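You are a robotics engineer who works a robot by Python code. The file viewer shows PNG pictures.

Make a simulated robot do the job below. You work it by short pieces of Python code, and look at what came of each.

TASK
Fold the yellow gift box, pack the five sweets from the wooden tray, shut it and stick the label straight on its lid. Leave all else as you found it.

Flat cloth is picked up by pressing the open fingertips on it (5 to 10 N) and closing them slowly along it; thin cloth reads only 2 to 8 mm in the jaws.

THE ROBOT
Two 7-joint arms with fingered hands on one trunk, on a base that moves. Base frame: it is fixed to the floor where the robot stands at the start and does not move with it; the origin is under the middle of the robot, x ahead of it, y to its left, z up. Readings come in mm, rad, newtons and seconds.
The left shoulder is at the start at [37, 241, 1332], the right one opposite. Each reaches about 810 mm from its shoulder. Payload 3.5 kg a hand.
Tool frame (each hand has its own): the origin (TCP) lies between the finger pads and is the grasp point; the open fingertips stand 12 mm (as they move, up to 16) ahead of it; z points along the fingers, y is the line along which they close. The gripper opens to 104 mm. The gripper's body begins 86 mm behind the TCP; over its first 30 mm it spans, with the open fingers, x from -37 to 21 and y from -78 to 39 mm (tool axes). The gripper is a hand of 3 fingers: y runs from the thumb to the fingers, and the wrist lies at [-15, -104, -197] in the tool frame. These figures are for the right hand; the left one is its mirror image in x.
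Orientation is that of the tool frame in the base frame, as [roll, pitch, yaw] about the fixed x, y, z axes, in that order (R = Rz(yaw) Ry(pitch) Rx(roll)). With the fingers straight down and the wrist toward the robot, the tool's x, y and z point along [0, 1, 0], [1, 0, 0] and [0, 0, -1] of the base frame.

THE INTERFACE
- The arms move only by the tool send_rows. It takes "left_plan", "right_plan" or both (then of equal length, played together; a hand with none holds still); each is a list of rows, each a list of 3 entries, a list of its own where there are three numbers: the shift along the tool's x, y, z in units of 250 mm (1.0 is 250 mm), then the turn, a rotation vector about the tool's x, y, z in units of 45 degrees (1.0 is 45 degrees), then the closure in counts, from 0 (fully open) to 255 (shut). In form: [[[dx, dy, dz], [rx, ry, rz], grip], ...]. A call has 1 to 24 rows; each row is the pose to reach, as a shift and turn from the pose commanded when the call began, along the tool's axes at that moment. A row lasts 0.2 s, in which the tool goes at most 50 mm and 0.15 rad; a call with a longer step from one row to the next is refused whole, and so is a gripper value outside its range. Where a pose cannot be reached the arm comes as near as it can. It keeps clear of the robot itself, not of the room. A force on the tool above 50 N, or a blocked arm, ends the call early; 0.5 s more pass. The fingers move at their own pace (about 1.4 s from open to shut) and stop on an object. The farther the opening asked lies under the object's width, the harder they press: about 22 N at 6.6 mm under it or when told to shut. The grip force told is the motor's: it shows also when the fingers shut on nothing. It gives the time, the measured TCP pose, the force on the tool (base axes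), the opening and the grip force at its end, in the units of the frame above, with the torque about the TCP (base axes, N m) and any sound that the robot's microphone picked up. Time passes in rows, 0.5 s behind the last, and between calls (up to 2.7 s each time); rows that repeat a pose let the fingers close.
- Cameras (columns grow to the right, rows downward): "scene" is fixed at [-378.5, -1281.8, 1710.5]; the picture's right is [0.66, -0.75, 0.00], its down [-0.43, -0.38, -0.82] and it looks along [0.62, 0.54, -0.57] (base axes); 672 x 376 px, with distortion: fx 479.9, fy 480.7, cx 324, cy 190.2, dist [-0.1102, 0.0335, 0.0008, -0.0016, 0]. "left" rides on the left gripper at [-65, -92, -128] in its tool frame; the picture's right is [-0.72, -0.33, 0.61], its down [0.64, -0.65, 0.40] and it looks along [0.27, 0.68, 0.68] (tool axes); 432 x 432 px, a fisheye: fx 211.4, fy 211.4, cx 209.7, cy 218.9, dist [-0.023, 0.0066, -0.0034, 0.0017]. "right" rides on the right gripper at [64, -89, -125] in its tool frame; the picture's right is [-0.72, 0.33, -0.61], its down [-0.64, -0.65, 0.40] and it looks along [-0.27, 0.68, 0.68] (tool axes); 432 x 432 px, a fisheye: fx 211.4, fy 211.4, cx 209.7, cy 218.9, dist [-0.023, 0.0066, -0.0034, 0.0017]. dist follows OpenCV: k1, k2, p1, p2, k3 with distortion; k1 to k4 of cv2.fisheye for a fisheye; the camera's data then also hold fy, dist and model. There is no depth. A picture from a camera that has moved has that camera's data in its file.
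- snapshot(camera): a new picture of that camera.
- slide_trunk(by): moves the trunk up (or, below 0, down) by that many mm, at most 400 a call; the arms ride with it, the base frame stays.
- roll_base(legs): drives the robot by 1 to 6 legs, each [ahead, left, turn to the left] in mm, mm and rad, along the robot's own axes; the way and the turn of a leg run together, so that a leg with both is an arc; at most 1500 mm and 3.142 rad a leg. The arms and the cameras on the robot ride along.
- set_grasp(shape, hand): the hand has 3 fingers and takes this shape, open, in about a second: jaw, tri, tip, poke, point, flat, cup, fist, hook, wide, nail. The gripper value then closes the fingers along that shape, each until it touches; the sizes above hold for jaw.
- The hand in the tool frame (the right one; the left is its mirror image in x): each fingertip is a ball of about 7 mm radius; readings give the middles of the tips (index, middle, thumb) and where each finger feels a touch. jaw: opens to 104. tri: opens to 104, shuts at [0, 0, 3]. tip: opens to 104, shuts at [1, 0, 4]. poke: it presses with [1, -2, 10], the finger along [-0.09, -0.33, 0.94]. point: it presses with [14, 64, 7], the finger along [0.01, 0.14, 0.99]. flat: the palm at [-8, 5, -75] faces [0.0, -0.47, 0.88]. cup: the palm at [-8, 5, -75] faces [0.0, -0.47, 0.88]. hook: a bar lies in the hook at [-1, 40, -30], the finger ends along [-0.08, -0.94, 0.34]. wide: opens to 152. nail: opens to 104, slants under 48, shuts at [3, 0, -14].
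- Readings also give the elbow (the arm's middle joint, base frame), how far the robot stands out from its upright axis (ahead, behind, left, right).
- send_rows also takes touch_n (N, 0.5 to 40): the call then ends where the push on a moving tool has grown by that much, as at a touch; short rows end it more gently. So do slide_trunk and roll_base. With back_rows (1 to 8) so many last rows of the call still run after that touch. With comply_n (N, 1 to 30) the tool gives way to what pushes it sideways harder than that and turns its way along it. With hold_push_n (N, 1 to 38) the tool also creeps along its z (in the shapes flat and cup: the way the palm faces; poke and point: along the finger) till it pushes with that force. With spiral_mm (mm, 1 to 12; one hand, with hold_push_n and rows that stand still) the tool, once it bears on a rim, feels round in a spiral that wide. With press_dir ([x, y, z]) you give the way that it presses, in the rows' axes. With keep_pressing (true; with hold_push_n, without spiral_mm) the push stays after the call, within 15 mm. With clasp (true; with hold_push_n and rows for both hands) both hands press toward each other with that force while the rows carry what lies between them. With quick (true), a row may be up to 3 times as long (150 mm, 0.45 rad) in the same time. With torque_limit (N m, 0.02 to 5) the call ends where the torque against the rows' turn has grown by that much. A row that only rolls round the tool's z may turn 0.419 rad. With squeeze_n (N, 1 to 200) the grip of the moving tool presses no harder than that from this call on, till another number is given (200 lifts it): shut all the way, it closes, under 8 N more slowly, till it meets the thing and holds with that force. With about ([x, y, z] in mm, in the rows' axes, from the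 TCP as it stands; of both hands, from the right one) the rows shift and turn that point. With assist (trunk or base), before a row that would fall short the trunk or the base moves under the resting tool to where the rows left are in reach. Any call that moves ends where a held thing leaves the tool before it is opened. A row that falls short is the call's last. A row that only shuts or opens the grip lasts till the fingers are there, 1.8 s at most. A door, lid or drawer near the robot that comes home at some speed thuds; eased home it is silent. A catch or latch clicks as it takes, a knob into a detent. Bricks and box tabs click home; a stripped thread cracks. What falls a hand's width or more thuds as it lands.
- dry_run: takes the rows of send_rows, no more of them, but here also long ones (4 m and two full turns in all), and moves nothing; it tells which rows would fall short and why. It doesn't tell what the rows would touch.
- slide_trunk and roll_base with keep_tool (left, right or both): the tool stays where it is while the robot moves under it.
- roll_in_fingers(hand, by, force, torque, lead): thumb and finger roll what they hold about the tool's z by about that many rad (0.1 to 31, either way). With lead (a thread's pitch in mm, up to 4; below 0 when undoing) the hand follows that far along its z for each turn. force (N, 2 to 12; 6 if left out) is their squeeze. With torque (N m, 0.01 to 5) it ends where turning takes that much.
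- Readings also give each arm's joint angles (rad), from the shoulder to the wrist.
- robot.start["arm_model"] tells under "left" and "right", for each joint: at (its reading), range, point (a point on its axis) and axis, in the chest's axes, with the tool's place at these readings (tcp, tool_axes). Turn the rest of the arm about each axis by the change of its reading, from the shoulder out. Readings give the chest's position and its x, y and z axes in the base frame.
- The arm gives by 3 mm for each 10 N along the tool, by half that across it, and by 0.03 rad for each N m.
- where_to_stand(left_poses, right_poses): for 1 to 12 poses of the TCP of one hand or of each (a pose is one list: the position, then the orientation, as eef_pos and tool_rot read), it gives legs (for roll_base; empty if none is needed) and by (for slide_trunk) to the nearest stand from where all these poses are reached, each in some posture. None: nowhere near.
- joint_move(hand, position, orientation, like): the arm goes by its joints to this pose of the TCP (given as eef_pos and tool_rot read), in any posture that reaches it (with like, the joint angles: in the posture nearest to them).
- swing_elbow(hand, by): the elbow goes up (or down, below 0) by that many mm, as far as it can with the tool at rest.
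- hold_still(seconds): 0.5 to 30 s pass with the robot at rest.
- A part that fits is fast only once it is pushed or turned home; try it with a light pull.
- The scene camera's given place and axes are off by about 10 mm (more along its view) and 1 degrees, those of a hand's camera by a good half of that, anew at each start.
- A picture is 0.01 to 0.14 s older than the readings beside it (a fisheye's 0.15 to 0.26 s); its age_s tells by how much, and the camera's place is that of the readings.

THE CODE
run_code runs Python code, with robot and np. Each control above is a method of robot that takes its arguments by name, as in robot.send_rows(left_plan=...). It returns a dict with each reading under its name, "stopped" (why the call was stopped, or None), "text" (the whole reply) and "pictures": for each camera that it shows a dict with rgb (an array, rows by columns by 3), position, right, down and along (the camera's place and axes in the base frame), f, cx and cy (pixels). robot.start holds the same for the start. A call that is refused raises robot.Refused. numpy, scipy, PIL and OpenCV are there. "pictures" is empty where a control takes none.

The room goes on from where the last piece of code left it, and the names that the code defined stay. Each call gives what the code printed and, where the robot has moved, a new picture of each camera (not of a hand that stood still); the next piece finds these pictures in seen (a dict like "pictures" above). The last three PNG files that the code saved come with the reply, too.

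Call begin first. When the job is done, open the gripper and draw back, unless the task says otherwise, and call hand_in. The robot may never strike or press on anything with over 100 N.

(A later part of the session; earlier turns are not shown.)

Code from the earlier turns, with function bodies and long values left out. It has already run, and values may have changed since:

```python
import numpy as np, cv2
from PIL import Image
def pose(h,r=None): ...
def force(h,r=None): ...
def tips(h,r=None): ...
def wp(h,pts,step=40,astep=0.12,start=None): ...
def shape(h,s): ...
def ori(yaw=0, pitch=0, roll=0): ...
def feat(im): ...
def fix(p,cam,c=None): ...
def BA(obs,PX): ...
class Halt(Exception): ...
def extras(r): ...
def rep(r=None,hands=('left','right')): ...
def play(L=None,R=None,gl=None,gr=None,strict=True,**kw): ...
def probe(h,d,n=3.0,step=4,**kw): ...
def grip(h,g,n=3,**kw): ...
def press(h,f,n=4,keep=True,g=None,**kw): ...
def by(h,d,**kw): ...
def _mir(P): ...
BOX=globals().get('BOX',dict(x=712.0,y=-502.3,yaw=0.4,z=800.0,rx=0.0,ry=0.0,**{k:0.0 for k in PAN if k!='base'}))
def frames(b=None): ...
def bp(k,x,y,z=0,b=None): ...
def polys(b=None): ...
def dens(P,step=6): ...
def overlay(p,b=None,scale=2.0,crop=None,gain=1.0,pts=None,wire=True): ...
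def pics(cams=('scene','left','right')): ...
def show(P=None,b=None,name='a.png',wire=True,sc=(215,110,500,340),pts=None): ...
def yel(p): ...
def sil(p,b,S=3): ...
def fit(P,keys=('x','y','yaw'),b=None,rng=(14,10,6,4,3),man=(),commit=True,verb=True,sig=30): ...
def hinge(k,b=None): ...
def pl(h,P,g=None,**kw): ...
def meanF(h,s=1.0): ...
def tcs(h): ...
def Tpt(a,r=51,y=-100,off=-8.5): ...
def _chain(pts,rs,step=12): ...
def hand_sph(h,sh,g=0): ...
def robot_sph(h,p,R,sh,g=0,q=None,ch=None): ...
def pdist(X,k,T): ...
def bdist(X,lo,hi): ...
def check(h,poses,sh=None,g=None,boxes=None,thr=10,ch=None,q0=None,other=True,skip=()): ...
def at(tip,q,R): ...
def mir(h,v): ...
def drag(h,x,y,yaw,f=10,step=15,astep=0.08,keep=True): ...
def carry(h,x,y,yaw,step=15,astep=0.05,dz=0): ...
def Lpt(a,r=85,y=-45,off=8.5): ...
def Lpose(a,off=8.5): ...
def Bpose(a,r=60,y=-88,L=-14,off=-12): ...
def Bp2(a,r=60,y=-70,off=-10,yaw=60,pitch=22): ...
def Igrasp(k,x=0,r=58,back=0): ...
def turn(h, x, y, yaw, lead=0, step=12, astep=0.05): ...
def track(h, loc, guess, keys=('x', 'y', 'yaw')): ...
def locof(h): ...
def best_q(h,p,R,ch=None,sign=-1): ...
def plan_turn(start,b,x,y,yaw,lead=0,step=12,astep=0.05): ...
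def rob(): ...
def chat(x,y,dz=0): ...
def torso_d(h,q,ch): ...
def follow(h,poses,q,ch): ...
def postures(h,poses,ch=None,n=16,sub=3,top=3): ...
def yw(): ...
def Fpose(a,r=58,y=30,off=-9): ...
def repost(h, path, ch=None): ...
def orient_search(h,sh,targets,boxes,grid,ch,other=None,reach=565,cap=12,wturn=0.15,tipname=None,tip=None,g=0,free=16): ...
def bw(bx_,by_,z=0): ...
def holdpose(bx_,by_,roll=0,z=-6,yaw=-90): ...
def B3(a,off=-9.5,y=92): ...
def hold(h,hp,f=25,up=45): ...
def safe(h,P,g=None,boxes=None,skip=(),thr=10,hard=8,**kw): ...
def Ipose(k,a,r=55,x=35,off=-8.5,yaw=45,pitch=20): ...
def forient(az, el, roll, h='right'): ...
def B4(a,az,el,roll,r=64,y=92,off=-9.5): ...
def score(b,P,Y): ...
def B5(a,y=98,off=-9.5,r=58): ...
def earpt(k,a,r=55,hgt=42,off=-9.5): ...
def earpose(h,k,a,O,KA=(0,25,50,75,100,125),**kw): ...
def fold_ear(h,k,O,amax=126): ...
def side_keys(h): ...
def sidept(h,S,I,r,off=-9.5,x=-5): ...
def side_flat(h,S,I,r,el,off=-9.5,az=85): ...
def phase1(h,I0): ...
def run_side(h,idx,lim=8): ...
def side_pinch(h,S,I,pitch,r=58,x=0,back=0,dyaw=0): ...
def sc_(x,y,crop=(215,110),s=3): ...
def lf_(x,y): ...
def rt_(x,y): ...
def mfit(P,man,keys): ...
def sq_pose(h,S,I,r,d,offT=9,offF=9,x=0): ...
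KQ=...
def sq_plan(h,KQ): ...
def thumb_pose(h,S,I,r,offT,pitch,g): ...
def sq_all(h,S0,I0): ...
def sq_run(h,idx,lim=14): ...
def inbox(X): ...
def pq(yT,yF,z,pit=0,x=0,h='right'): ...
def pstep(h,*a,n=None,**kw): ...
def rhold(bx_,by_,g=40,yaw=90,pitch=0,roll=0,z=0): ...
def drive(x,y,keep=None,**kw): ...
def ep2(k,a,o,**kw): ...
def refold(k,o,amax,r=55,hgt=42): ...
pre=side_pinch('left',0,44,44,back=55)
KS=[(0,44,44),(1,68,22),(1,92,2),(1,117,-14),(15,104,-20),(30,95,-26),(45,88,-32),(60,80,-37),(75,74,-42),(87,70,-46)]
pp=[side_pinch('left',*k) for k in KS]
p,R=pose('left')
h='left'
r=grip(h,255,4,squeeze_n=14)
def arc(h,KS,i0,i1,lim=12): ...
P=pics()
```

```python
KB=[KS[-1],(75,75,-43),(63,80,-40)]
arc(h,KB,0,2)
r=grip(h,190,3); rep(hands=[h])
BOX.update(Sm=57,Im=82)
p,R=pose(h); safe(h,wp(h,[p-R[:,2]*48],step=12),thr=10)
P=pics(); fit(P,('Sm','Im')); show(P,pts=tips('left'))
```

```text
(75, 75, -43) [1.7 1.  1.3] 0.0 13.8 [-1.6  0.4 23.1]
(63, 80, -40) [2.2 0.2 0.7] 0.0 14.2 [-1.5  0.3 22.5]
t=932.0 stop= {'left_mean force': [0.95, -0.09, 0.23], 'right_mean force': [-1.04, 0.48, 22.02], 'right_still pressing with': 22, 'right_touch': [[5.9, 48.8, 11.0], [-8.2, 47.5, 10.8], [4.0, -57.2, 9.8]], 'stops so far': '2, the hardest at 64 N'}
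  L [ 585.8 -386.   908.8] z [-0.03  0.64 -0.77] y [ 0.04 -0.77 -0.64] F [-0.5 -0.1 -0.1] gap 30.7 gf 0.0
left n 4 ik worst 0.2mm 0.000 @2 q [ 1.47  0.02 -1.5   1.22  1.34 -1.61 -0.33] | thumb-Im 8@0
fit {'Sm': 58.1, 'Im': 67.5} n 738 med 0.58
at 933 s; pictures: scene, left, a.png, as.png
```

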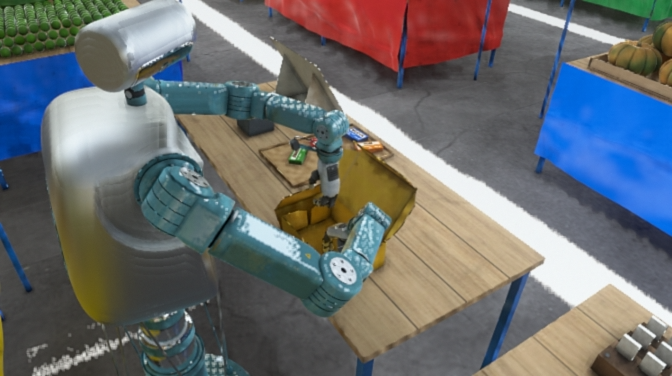

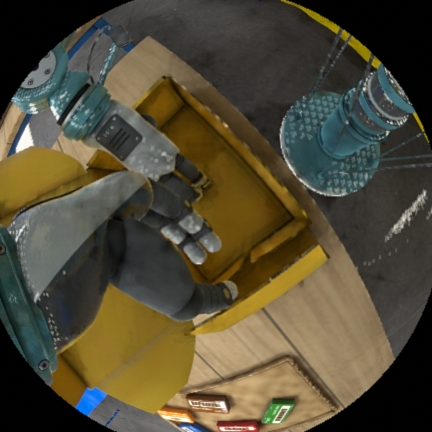

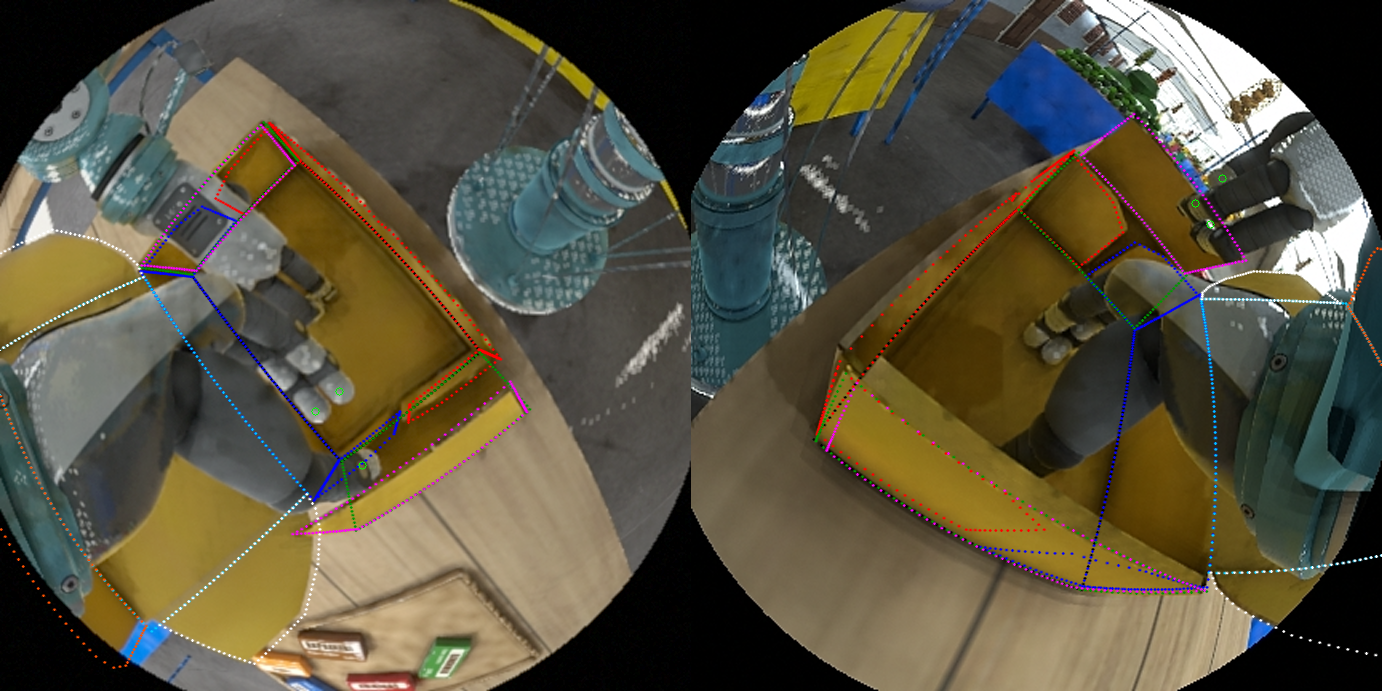

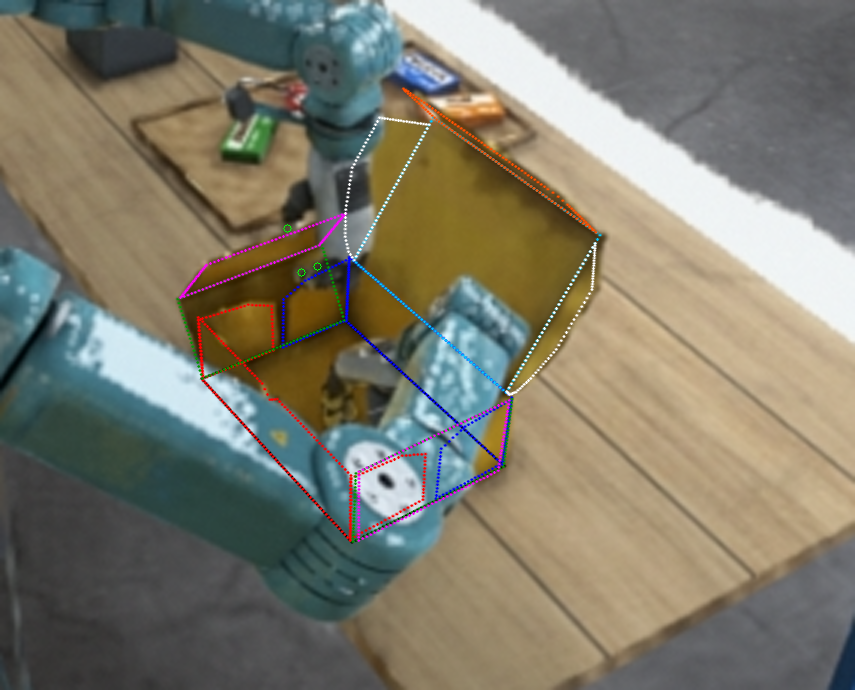

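```python
path,gs,bx=sq_all('left',58,68)
for i in range(len(path)):
    print(i,round(gs[i]),round(bx[i]['Sm']),round(bx[i]['Im']),'pitch',round(np.degrees(np.arcsin(-path[i][1][1,2]))),end=' '); check('left',[path[i]],g=gs[i],boxes=bx[i],thr=14)
import matplotlib
```

```text
0 10 58 68 pitch 33 left n 1 ik worst 0.0mm 0.000 @0 q [ 0.74  0.61 -0.91  1.42  2.06 -0.94 -1.42] | index-Im -5@0, middle-Im -5@0, thumb-Im 8@0, thumb-Sm 8@0
1 10 60 68 pitch 33 left n 1 ik worst 0.0mm 0.000 @0 q [ 0.75  0.59 -0.91  1.44  2.03 -0.92 -1.38] | thumb-Im -4@0, thumb-Sm -4@0, index-Im 4@0, middle-Im 5@0
2 10 74 68 pitch 33 left n 1 ik worst 0.0mm 0.000 @0 q [ 0.77  0.57 -0.92  1.46  2.   -0.9  -1.33] | thumb-Im -0@0, thumb-Sm -0@0, middle-Im 4@0, index-Im 4@0
3 10 87 68 pitch 33 left n 1 ik worst 0.0mm 0.000 @0 q [ 0.78  0.54 -0.93  1.46  1.97 -0.88 -1.3 ] | thumb-Sm 1@0, thumb-Im 4@0, index-Im 8@0, middle-Im 8@0, thumb-Bm 10@0, thumb-Fm 11@0
4 113 88 83 pitch 34 left n 1 ik worst 0.0mm 0.000 @0 q [ 0.75  0.56 -0.91  1.43  2.03 -0.91 -1.38] | thumb-Sm 1@0, middle-Im 6@0, index-Im 6@0, thumb-Im 8@0, thumb-Bm 10@0, thumb-Fm 11@0
5 127 89 98 pitch 19 left n 1 ik worst 0.1mm 0.000 @0 q [ 0.91  0.57 -1.09  1.52  1.73 -0.88 -1.02] | thumb-Sm 1@0, index-Im 2@0, middle-Im 2@0, thumb-Im 5@0, thumb-Bm 8@0, thumb-Fm 9@0
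6 139 89 113 pitch 9 left n 1 ik worst 0.0mm 0.000 @0 q [ 1.    0.53 -1.17  1.53  1.55 -0.94 -0.82] | thumb-Sm 0@0, index-Im 2@0, middle-Im 2@0, thumb-Im 3@0, thumb-Bm 8@0, thumb-Fm 8@0
7 153 89 128 pitch 3 left n 1 ik worst 0.0mm 0.000 @0 q [ 1.04  0.5  -1.23  1.52  1.46 -0.99 -0.72] | thumb-Sm 0@0, thumb-Im 3@0, index-Im 3@0, middle-Im 3@0, thumb-Bm 8@0, thumb-Fm 8@0
8 169 89 143 pitch -2 left n 1 ik worst 0.1mm 0.000 @0 q [ 1.07  0.47 -1.27  1.5   1.41 -1.02 -0.67] | thumb-Sm -0@0, thumb-Im 1@0, index-Im 4@0, middle-Im 4@0, thumb-Bm 7@0, thumb-Fm 8@0
9 188 89 156 pitch -5 left n 1 ik worst 0.0mm 0.000 @0 q [ 1.09  0.45 -1.3   1.48  1.38 -1.05 -0.64] | thumb-Sm -0@0, thumb-Im 0@0, index-Im 5@0, middle-Im 5@0, thumb-Bm 7@0, thumb-Fm 7@0
10 209 89 168 pitch -7 left n 1 ik worst 0.0mm 0.000 @0 q [ 1.1   0.44 -1.32  1.47  1.35 -1.07 -0.62] | thumb-Sm -0@0, thumb-Im -0@0, index-Im 5@0, middle-Im 5@0, thumb-Bm 7@0, thumb-Fm 7@0, index-Fm 10@0, middle-Bm 10@0, index-Bm 13@0
Traceback (most recent call last):
  File "code139", line 4, in <module>
    import matplotlib
ModuleNotFoundError: No module named 'matplotlib'
at 933 s; pictures: none, as the robot has not moved
```

```python
def sideview(items,ax=1,xr=(-300,60),zr=(-10,260),sc=1.3,keys=None):
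    # items: list of (hand,pose,shape,g,box)
    ims=[]
    for hh,ps,sh,g,b in items:
        W_=int((xr[1]-xr[0])*sc); H_=int((zr[1]-zr[0])*sc); im=np.full((H_,W_,3),255,np.uint8)
        R0,t0=frames(b)['base']
        def px(X): L=(np.array(X)-t0)@R0; return (int((L[ax]-xr[0])*sc),int((zr[1]-L[2])*sc))
        for part,S in robot_sph(hh,ps[0],ps[1],sh,g).items():
            col={'thumb':(200,0,0),'index':(0,130,0),'middle':(0,180,180),'cam':(150,0,200)}.get(part,(150,150,150))
            for s_ in S: cv2.circle(im,px(s_[:3]),int(s_[3]*sc),col,1)
        for k,Pp in polys(b).items():
            if keys is None or k in keys: cv2.polylines(im,[np.array([px(x) for x in Pp])],True,(220,160,0),2)
        cv2.rectangle(im,(0,0),(W_-1,H_-1),(0,0,0),1); ims.append(im)
    while len(ims)%3: ims.append(np.full_like(ims[0],255))
    Image.fromarray(np.vstack([np.hstack(ims[i:i+3]) for i in range(0,len(ims),3)])).save('a.png')
sideview([('left',pose('left'),'jaw',190,BOX)]+[('left',path[i],'jaw',gs[i],bx[i]) for i in range(5)],keys=('base','Sm','Im','Fm'))
```

```text
at 933 s; pictures: a.png
```

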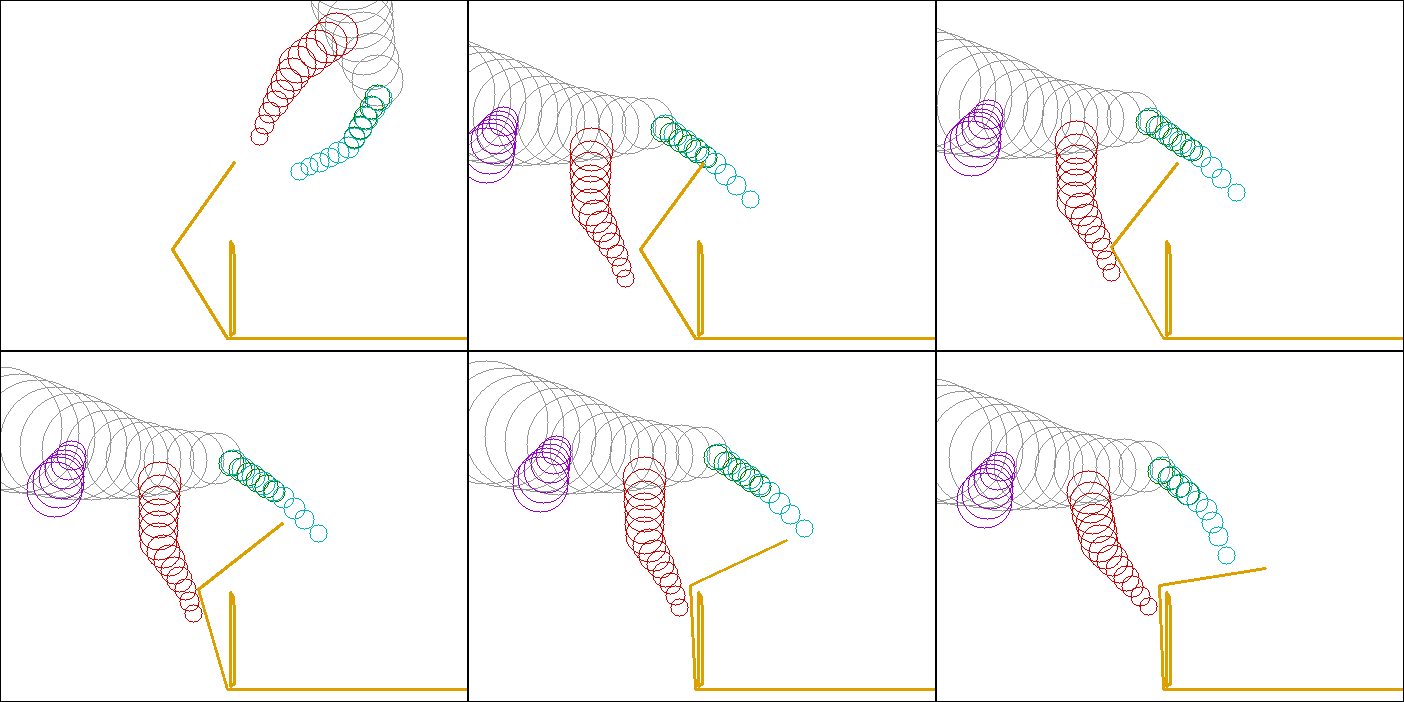

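```python
o=[thumb_pose(h,58,68,64,22,50,0),thumb_pose(h,60,68,62,11,50,0),thumb_pose(h,74,68,62,9,50,0),thumb_pose(h,87,68,62,9,50,40),sq_pose(h,88,70,62,55,9,14)]+[sq_pose(h,*k) for k in KQ[3:]]
path,gs,bx=[a[0] for a in o],[a[1] for a in o],[a[2] for a in o]
for i in range(7):
    print(i,round(gs[i]),round(bx[i]['Sm']),round(bx[i]['Im']),'pitch',round(np.degrees(np.arcsin(-path[i][1][1,2]))),end=' '); check('left',[path[i]],g=gs[i],boxes=bx[i],thr=14)
sideview([('left',path[i],'jaw',gs[i],bx[i]) for i in range(6)],keys=('base','Sm','Im','Fm'))
```

```text
0 0 58 68 pitch 50 left n 1 ik worst 0.2mm 0.000 @0 q [ 0.62  0.54 -0.73  1.25  2.33 -1.12 -1.74] | index-Im -3@0, middle-Im -3@0, thumb-Sm 13@0, thumb-Im 13@0
1 0 60 68 pitch 50 left n 1 ik worst 0.1mm 0.000 @0 q [ 0.62  0.52 -0.73  1.27  2.31 -1.09 -1.71] | thumb-Sm 2@0, thumb-Im 2@0, index-Im 7@0, middle-Im 7@0
2 0 74 68 pitch 50 left n 1 ik worst 0.0mm 0.000 @0 q [ 0.63  0.51 -0.73  1.31  2.28 -1.06 -1.67] | thumb-Sm 1@0, thumb-Im 5@0, index-Im 13@0, middle-Im 13@0
3 40 87 68 pitch 50 left n 1 ik worst 0.0mm 0.000 @0 q [ 0.63  0.49 -0.74  1.3   2.27 -1.05 -1.67] | thumb-Sm 1@0, thumb-Im 9@0, thumb-Bm 11@0, thumb-Fm 11@0
4 108 88 70 pitch 44 left n 1 ik worst 0.0mm 0.000 @0 q [ 0.67  0.53 -0.8   1.34  2.2  -1.   -1.59] | thumb-Sm 1@0, middle-Im 6@0, index-Im 6@0, thumb-Im 10@0, thumb-Bm 10@0, thumb-Fm 11@0
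5 113 88 83 pitch 34 left n 1 ik worst 0.0mm 0.000 @0 q [ 0.75  0.56 -0.91  1.43  2.03 -0.91 -1.38] | thumb-Sm 1@0, middle-Im 6@0, index-Im 6@0, thumb-Im 8@0, thumb-Bm 10@0, thumb-Fm 11@0
6 127 89 98 pitch 19 left n 1 ik worst 0.1mm 0.000 @0 q [ 0.91  0.57 -1.09  1.52  1.73 -0.88 -1.02] | thumb-Sm 1@0, index-Im 2@0, middle-Im 2@0, thumb-Im 5@0, thumb-Bm 8@0, thumb-Fm 9@0
at 933 s; pictures: a.png
```

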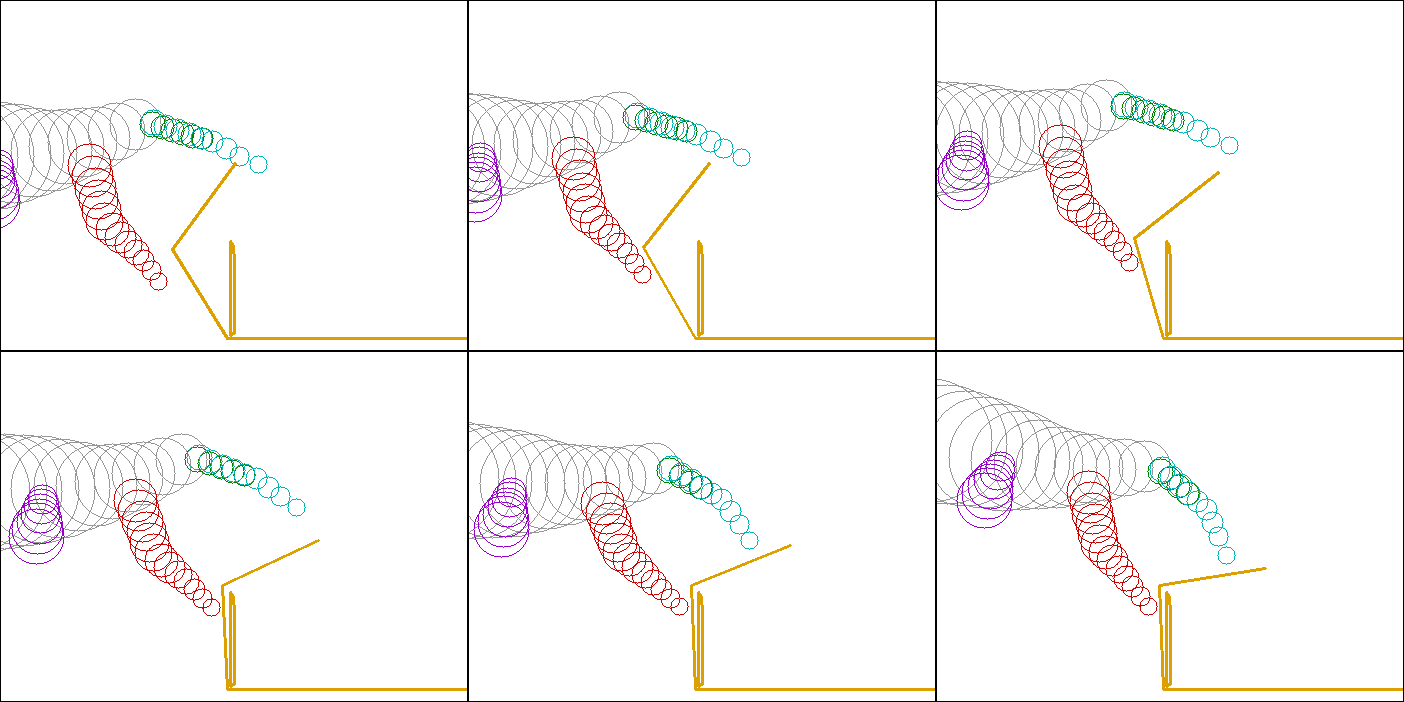

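```python
a=thumb_pose(h,58,68,71,19,50,0); path[0],gs[0],bx[0]=a
p,R=pose(h)
safe(h,wp(h,[p+[0,0,55],(path[0][0]+[0,45,95],ori(-90+yw(),10)),(path[0][0]+[0,50,25],path[0][1])],step=25),thr=14)
grip(h,0,3)
safe(h,wp(h,[path[0]],step=10),thr=8)
sq_run(h,[1,2,3,4]); BOX.update(bx[4])
P=pics(); fit(P,('Sm','Im')); show(P,pts=tips('left'))
```

```text
left n 17 ik worst 0.1mm 0.000 @16 q [ 0.61  0.65 -0.64  1.31  2.36 -1.2  -1.67] | 
left n 6 ik worst 0.1mm 0.000 @1 q [ 0.56  0.48 -0.57  1.27  2.18 -1.19 -1.65] | middle-Im 4@5, index-Im 4@5
1 0 [ 0.4 -0.4  0.2] 98.8 0.0 [None, None, array([ 0.5, -5.9,  4. ])] {}
2 0 [-0.5  0.3 -1.1] 95.9 0.1 [None, None, array([ 0.9, -6.7,  2. ])] {}
3 40 [-1.1  0.1  0.3] 88.6 0.0 [None, None, array([ 1.5, -7.1,  0.1])] {}
4 108 [ 0.1  1.1 -0.8] 73.0 4.7 [None, None, array([ 0.2, -6.1,  1.3])] {}
fit {'Sm': 90.7, 'Im': 67.4} n 712 med 0.69
at 950 s; pictures: scene, left, a.png, as.png
```

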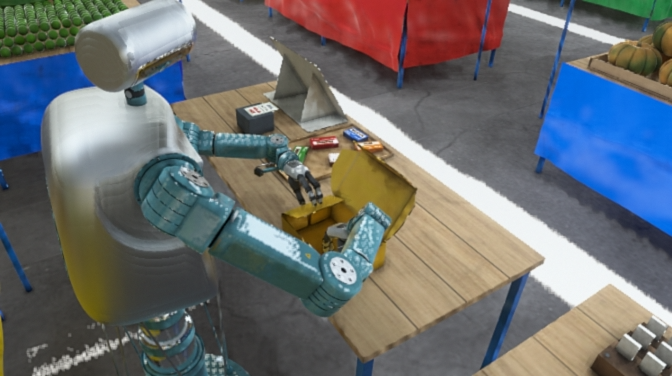

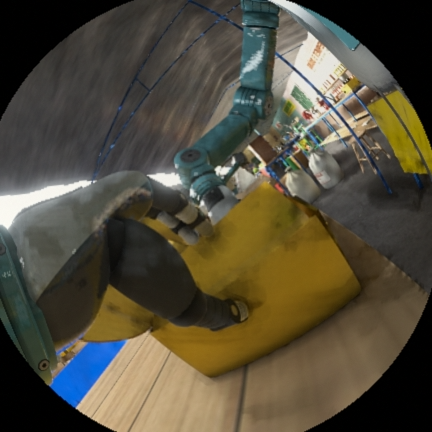

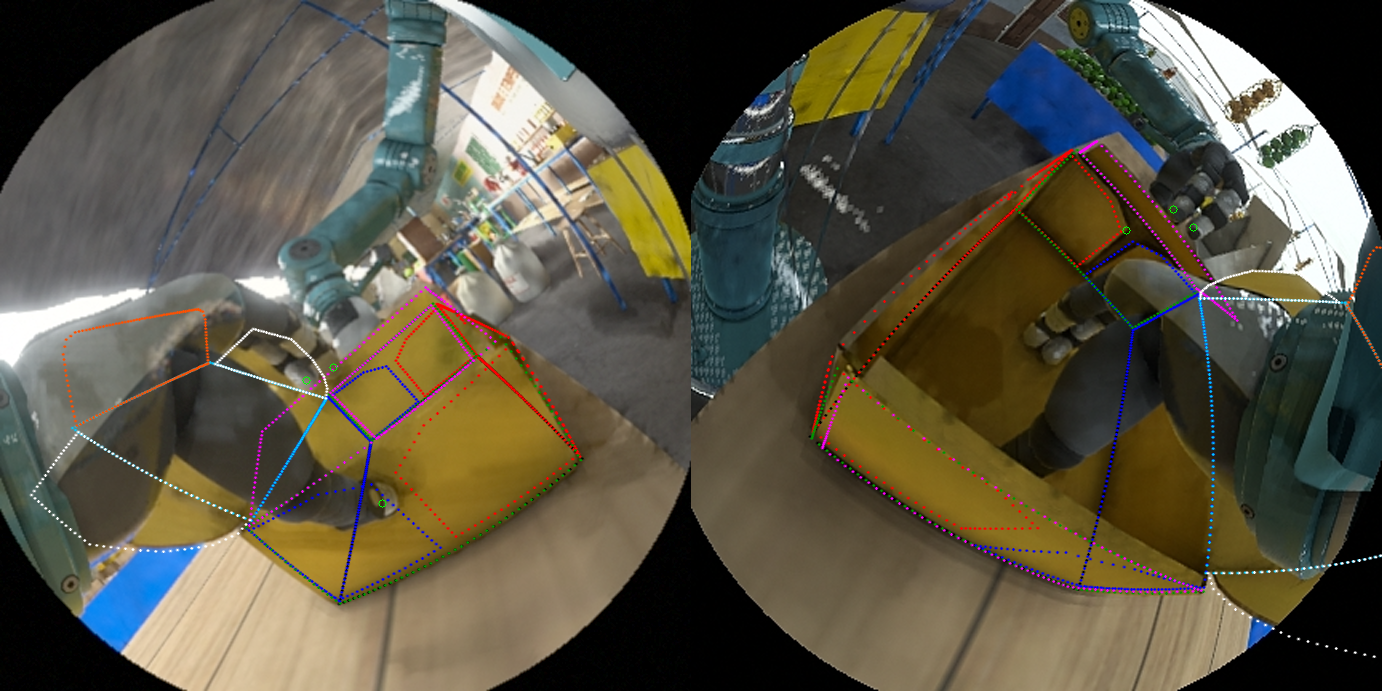

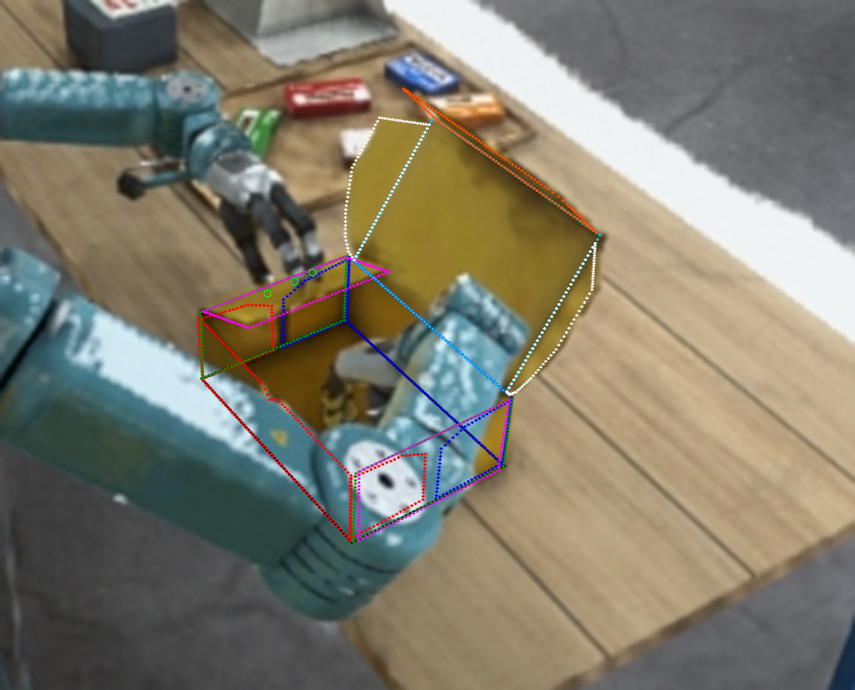

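```python
sq_run(h,[5,6,7,8]); BOX.update(bx[8]); print(inbox(tips(h)))
P=pics(); show(P,pts=tips('left'))
```

```text
5 113 [-0.4  0.4  0.1] 58.9 0.1 [None, array([-3. , -4.2, -6.8]), None] {}
6 127 [0.4 0.  1.3] 51.8 0.1 [None, array([-1.5, -0.7, -7.1]), None] {}
7 139 [-0.3  0.4  2.5] 47.8 0.0 [None, array([ 1.6, -0.8, -7.9]), None] {}
8 153 [-0.7  1.   3.3] 38.6 3.1 [array([-0.2,  2.5, -5.4]), array([ 2.5,  1. , -7.8]), array([ 0.7, -6.9, -1. ])] {}
[[   6.2  -82.9   57.9]
 [ -11.8  -80.1   58.5]
 [   0.  -135.    57.5]]
at 956 s; pictures: scene, left, a.png, as.png
```

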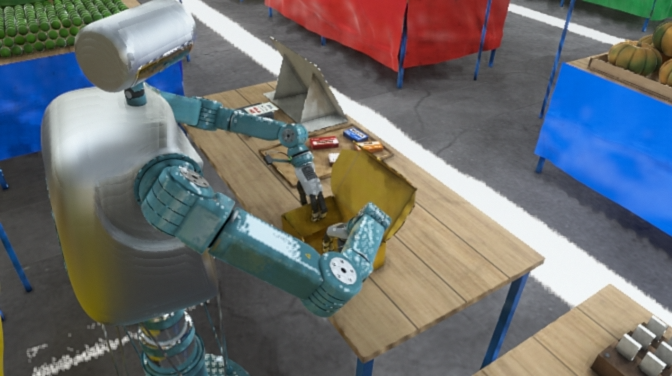

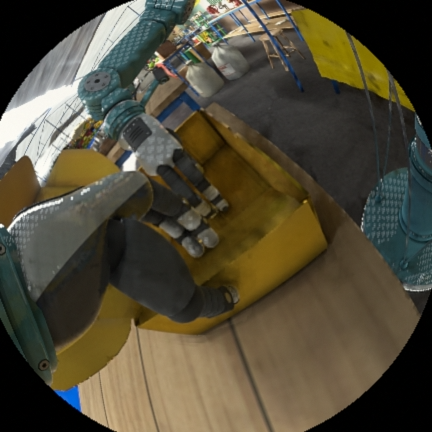

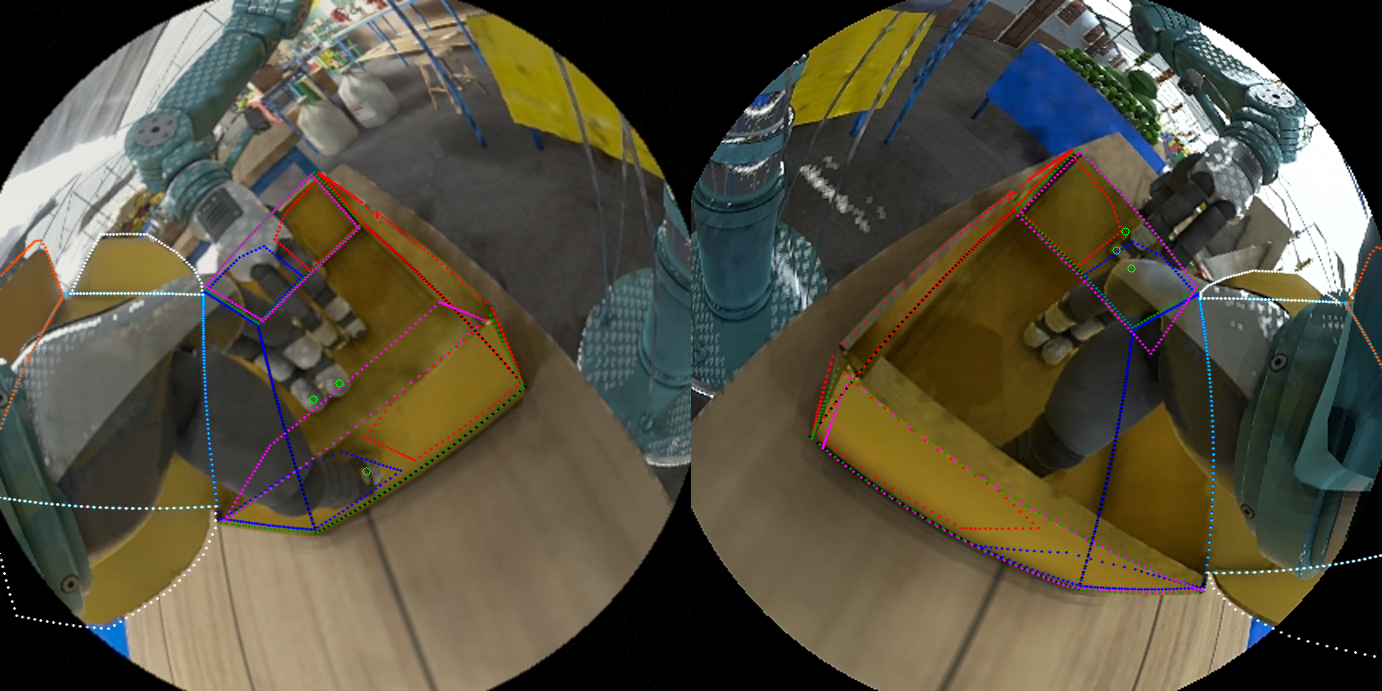

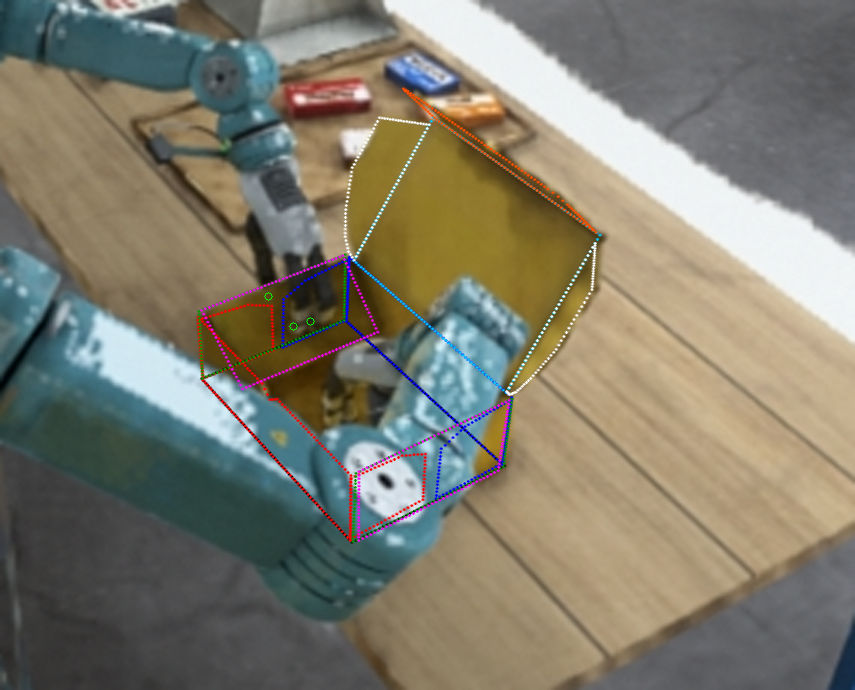

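```python
sq_run(h,[9])
for a in [(134,89,36),(134,88,26),(134,86,17),(133,92,17),(133,99,17),(133,106,17),(133,112,17)]:
    r=pstep(h,*a,0,n=3)
    if np.linalg.norm(force(h))>14: break
```

```text
9 169 [ 0.8 -0.2  2.6] 36.2 6.6 [array([-0. ,  4.1, -3.1]), array([ 3. ,  4.3, -8.1]), array([-1. , -5.4,  1.1])] {}
(134, 89, 36, 0) 181 [-0.3  2.1  3.2] 29.6 1.6 [[6.1, -91.0, 34.1], [-10.1, -90.5, 35.0], [0.2, -133.6, 36.0]] [array([-0.7,  5.1, -1.8]), None, array([ 0.1, -6.1, -0.6])] {}
(134, 88, 26, 0) 179 [0.4 0.  1.4] 30.4 0.1 [[5.0, -89.3, 26.2], [-12.6, -88.0, 25.7], [-1.6, -134.5, 27.0]] [array([ 0.1,  5.3, -1.8]), array([-0.9,  6.7, -2.9]), array([-0. , -7. ,  0.1])] {}
(134, 86, 17, 0) 174 [-0.  -0.2  1.9] 34.2 0.0 [[8.6, -89.8, 17.3], [-8.5, -87.7, 17.9], [2.3, -135.7, 19.3]] [array([ 0.3,  5.3, -2.1]), None, array([ 0.3, -6.1, -0.1])] {}
(133, 92, 17, 0) 191 [-1.4  3.9  2.4] 27.2 8.8 [[7.2, -95.2, 16.0], [-10.1, -94.2, 15.3], [1.0, -132.0, 16.9]] [array([ 0.6,  4.5, -1.7]), array([ 0.3,  5.5, -1.4]), array([ 0.8, -4.6,  0.1])] {}
(133, 99, 17, 0) 208 [-2.1 -0.3 -1.6] 20.8 14.4 [[5.2, -99.0, 19.0], [-11.4, -98.6, 19.1], [1.4, -132.0, 19.8]] [array([ 0.4,  4.6, -1.5]), array([-1.3,  5.1, -2. ]), array([ 0.9, -4.5, -0.3])] {}
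(133, 106, 17, 0) 226 [-1.  -4.  -3.4] 20.0 22.0 [[6.4, -104.8, 16.4], [-10.6, -104.0, 17.3], [1.7, -135.1, 17.9]] [array([-0.8,  3.8, -0.7]), array([-0.2,  4.5, -1.2]), array([ 0.5, -5.4, -0.3])] {}
(133, 112, 17, 0) 240 [-0.7 -4.8 -5.2] 18.9 22.0 [[6.6, -105.9, 17.5], [-10.7, -105.1, 17.8], [1.6, -134.5, 20.2]] [array([ 0.7,  3.7, -1.3]), array([ 0.2,  5.5, -1. ]), array([ 0.7, -5.8, -1.1])] {}
at 965 s; pictures: scene, left
```

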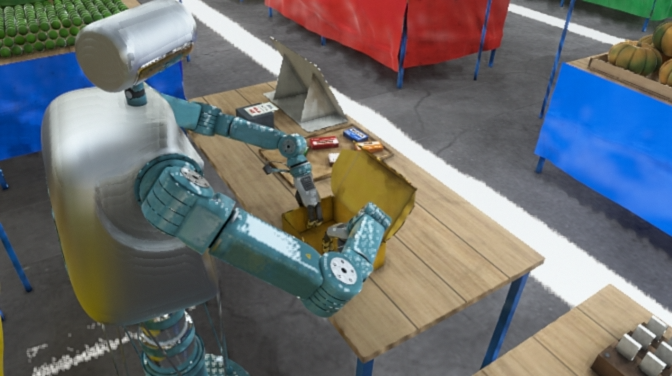

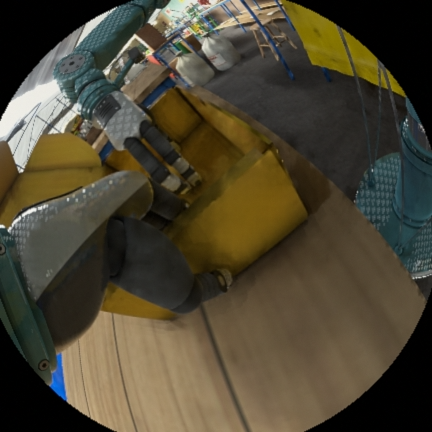

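```python
rep()
r=pstep(h,136,98,13,0,n=3)
r=pstep(h,134,112,13,0,n=4)
r=pstep(h,134,116,17,0,n=4)
rep()
```

```text
t=964.5 stop= {'left_touch': [[-5.5, 11.4, 4.4], [11.4, 10.5, 3.8], [-1.0, -7.7, 1.5]], 'right_still pressing with': 22, 'right_touch': [[5.6, 49.0, 10.8], [-8.4, 49.0, 11.7], [4.8, -58.4, 10.1]], 'stops so far': '2, the hardest at 64 N'}
  L [ 586.  -380.5  822.6] z [ 0.  0. -1.] y [ 0.05 -1.   -0.  ] F [-0.7 -4.8 -5.2] gap 18.9 gf 22.0
  R [ 584.  -548.8  813.4] z [ 0.01  0.01 -1.  ] y [-0.05  1.    0.01] F [-2.   0.4 23. ] gap 85.7 gf 0.4
(136, 98, 13, 0) 199 [ 0.5  1.3 -0.6] 23.7 0.1 [[4.2, -103.9, 14.9], [-13.8, -102.9, 15.1], [-1.8, -136.0, 17.4]] [None, None, array([-0.1, -6.4,  0.1])] {}
(134, 112, 13, 0) 238 [3.1 6.  0.2] 12.0 19.6 [[5.2, -114.6, 15.9], [-12.0, -113.2, 15.3], [-0.7, -133.7, 16.8]] [array([0. , 4.8, 0.4]), array([-1. ,  6.6, -0. ]), array([-0.2, -5.1, -0.1])] {}
(134, 116, 17, 0) 248 [ 4.   0.7 -2. ] 7.3 19.5 [[7.1, -115.2, 15.5], [-10.2, -115.2, 14.7], [0.5, -133.9, 16.0]] [array([-0.2,  4.6,  0.1]), array([-0.7,  3.7,  0.4]), array([ 0.8, -4.8, -0.6])] {}
t=968.7 stop= {'left_touch': [[-7.0, 4.1, 2.4], [9.7, 5.0, 2.9], [0.1, -5.2, 2.6]], 'right_still pressing with': 22, 'right_touch': [[7.3, 50.7, 11.2], [-8.5, 49.2, 10.7], [3.6, -57.5, 10.1]], 'stops so far': '2, the hardest at 64 N'}
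  L [ 586.  -377.6  820. ] z [-0. -0. -1.] y [ 0.06 -1.    0.  ] F [ 4.   0.7 -2. ] gap 7.3 gf 19.5
  R [ 583.8 -548.8  813.3] z [ 0.01  0.01 -1.  ] y [-0.05  1.    0.01] F [-2.6  0.2 22.1] gap 85.8 gf 0.3
at 969 s; pictures: scene, left
```

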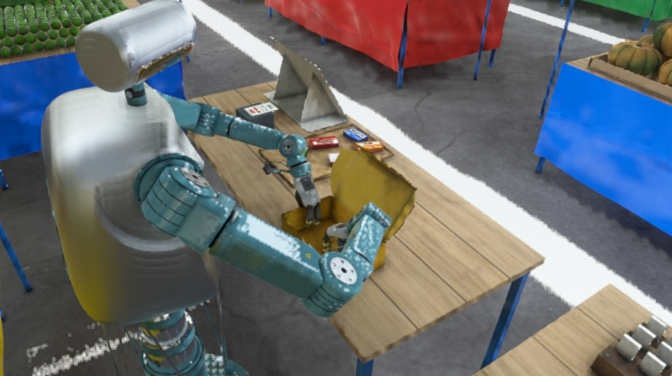

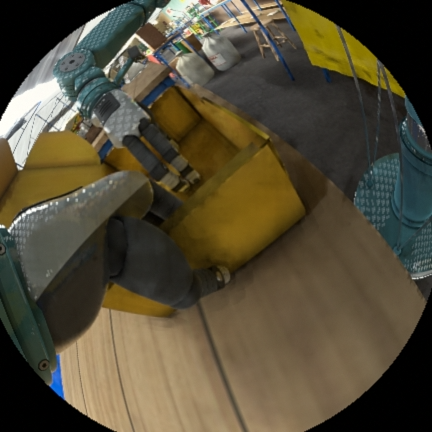

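```python
r=grip(h,255,3); rep(hands=[h])
r=grip(h,215,3); rep(hands=[h]); print(inbox(tips(h)))
r=grip(h,170,3); rep(hands=[h]); print(inbox(tips(h)))
```

```text
t=969.4 stop= {'left_mean force': [3.43, 0.2, -2.69], 'left_touch': [[-5.2, 5.2, 2.7], [10.7, 5.7, 4.5], [-0.2, -4.5, 2.4]], 'right_mean force': [-2.15, 0.1, 22.57], 'right_still pressing with': 22, 'right_touch': [[7.1, 50.9, 10.6], [-9.5, 49.3, 10.9], [4.6, -57.9, 9.6]], 'stops so far': '2, the hardest at 64 N'}
  L [ 584.7 -378.2  819.9] z [ 0.  0. -1.] y [ 0.05 -1.   -0.  ] F [ 2.5  1.4 -3.1] gap 6.7 gf 22.1
SOUND click, click, click, click
t=971.0 stop= {'left_mean force': [0.71, -0.2, -1.18], 'right_mean force': [-1.69, 0.48, 22.11], 'right_still pressing with': 22, 'right_touch': [[7.3, 52.7, 10.4], [-8.8, 48.7, 11.2], [4.2, -58.9, 10.3]], 'heard': 'click, click, click, click', 'stops so far': '2, the hardest at 64 N'}
  L [ 584.2 -378.7  823.1] z [ 0.  0. -1.] y [ 0.05 -1.   -0.  ] F [0.  0.  0.4] gap 16.3 gf 0.1
[[   8.1 -108.    16.5]
 [  -9.2 -106.7   17.5]
 [   2.3 -139.2   18.8]]
t=972.6 stop= {'left_mean force': [-0.27, 0.2, 0.0], 'right_mean force': [-1.49, 0.31, 22.03], 'right_still pressing with': 22, 'right_touch': [[8.1, 51.5, 10.4], [-9.4, 48.9, 10.8], [4.5, -57.9, 9.7]], 'stops so far': '2, the hardest at 64 N'}
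  L [ 584.1 -378.7  823.1] z [ 0.  0. -1.] y [ 0.05 -1.   -0.  ] F [-0.1 -0.9 -0.4] gap 34.7 gf 0.1
[[   8.4  -99.2   16.6]
 [  -9.4  -99.1   17.5]
 [   0.7 -148.9   18.4]]
at 973 s; pictures: scene, left
```

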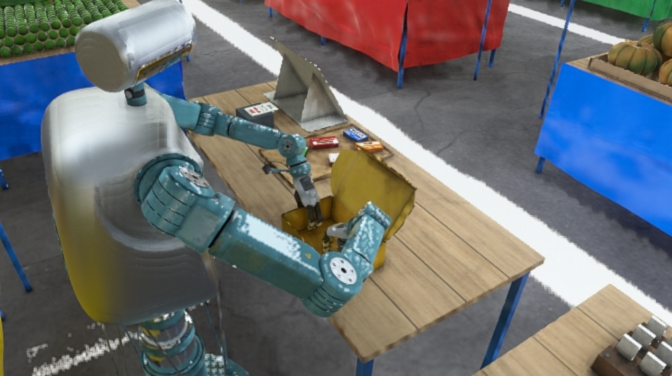

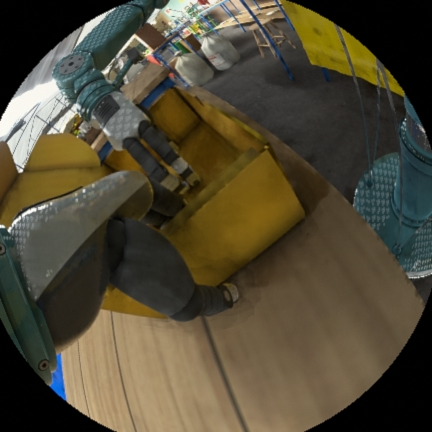

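```python
BOX.update(Sm=90,Im=180,F=90,B=90,Fm=90,Bm=90,Fp=90,Bp=90,y=-498.5,x=592.5)
p,R=pose('left'); safe('left',wp('left',[p+[0,0,100],p+[0,30,190]],step=20),skip=('base','table'))
p,R=pose('right'); safe('right',wp('right',[p+[0,0,20],p+[0,0,110],p+[0,-60,190]],step=20),skip=('base','table'))
P=pics(); fit(P,('x','y','yaw','F','B','L','Dm','Dp','T')); show(P)
Image.fromarray(np.hstack([overlay(P['left'],None,3,(100,90,340,340),1.4,None,False),overlay(P['right'],None,3,(70,90,310,340),1.3,None,False)])).save('b.png')
```

```text
left n 10 ik worst 0.0mm 0.000 @0 q [ 1.29  0.64 -1.11  1.74  1.61 -1.27 -0.53] | 
right n 11 ik worst 0.0mm 0.000 @0 q [ 1.22  0.84 -1.03  1.7   1.79 -1.35 -0.87] | 
fit {'x': 589.6, 'y': -504.1, 'yaw': -176.7, 'F': 90.5, 'B': 84.9, 'L': -28.0, 'Dm': -7.3, 'Dp': 47.5, 'T': 78.6} n 956 med 0.66
at 978 s; pictures: scene, right, left, a.png, as.png, b.png
```

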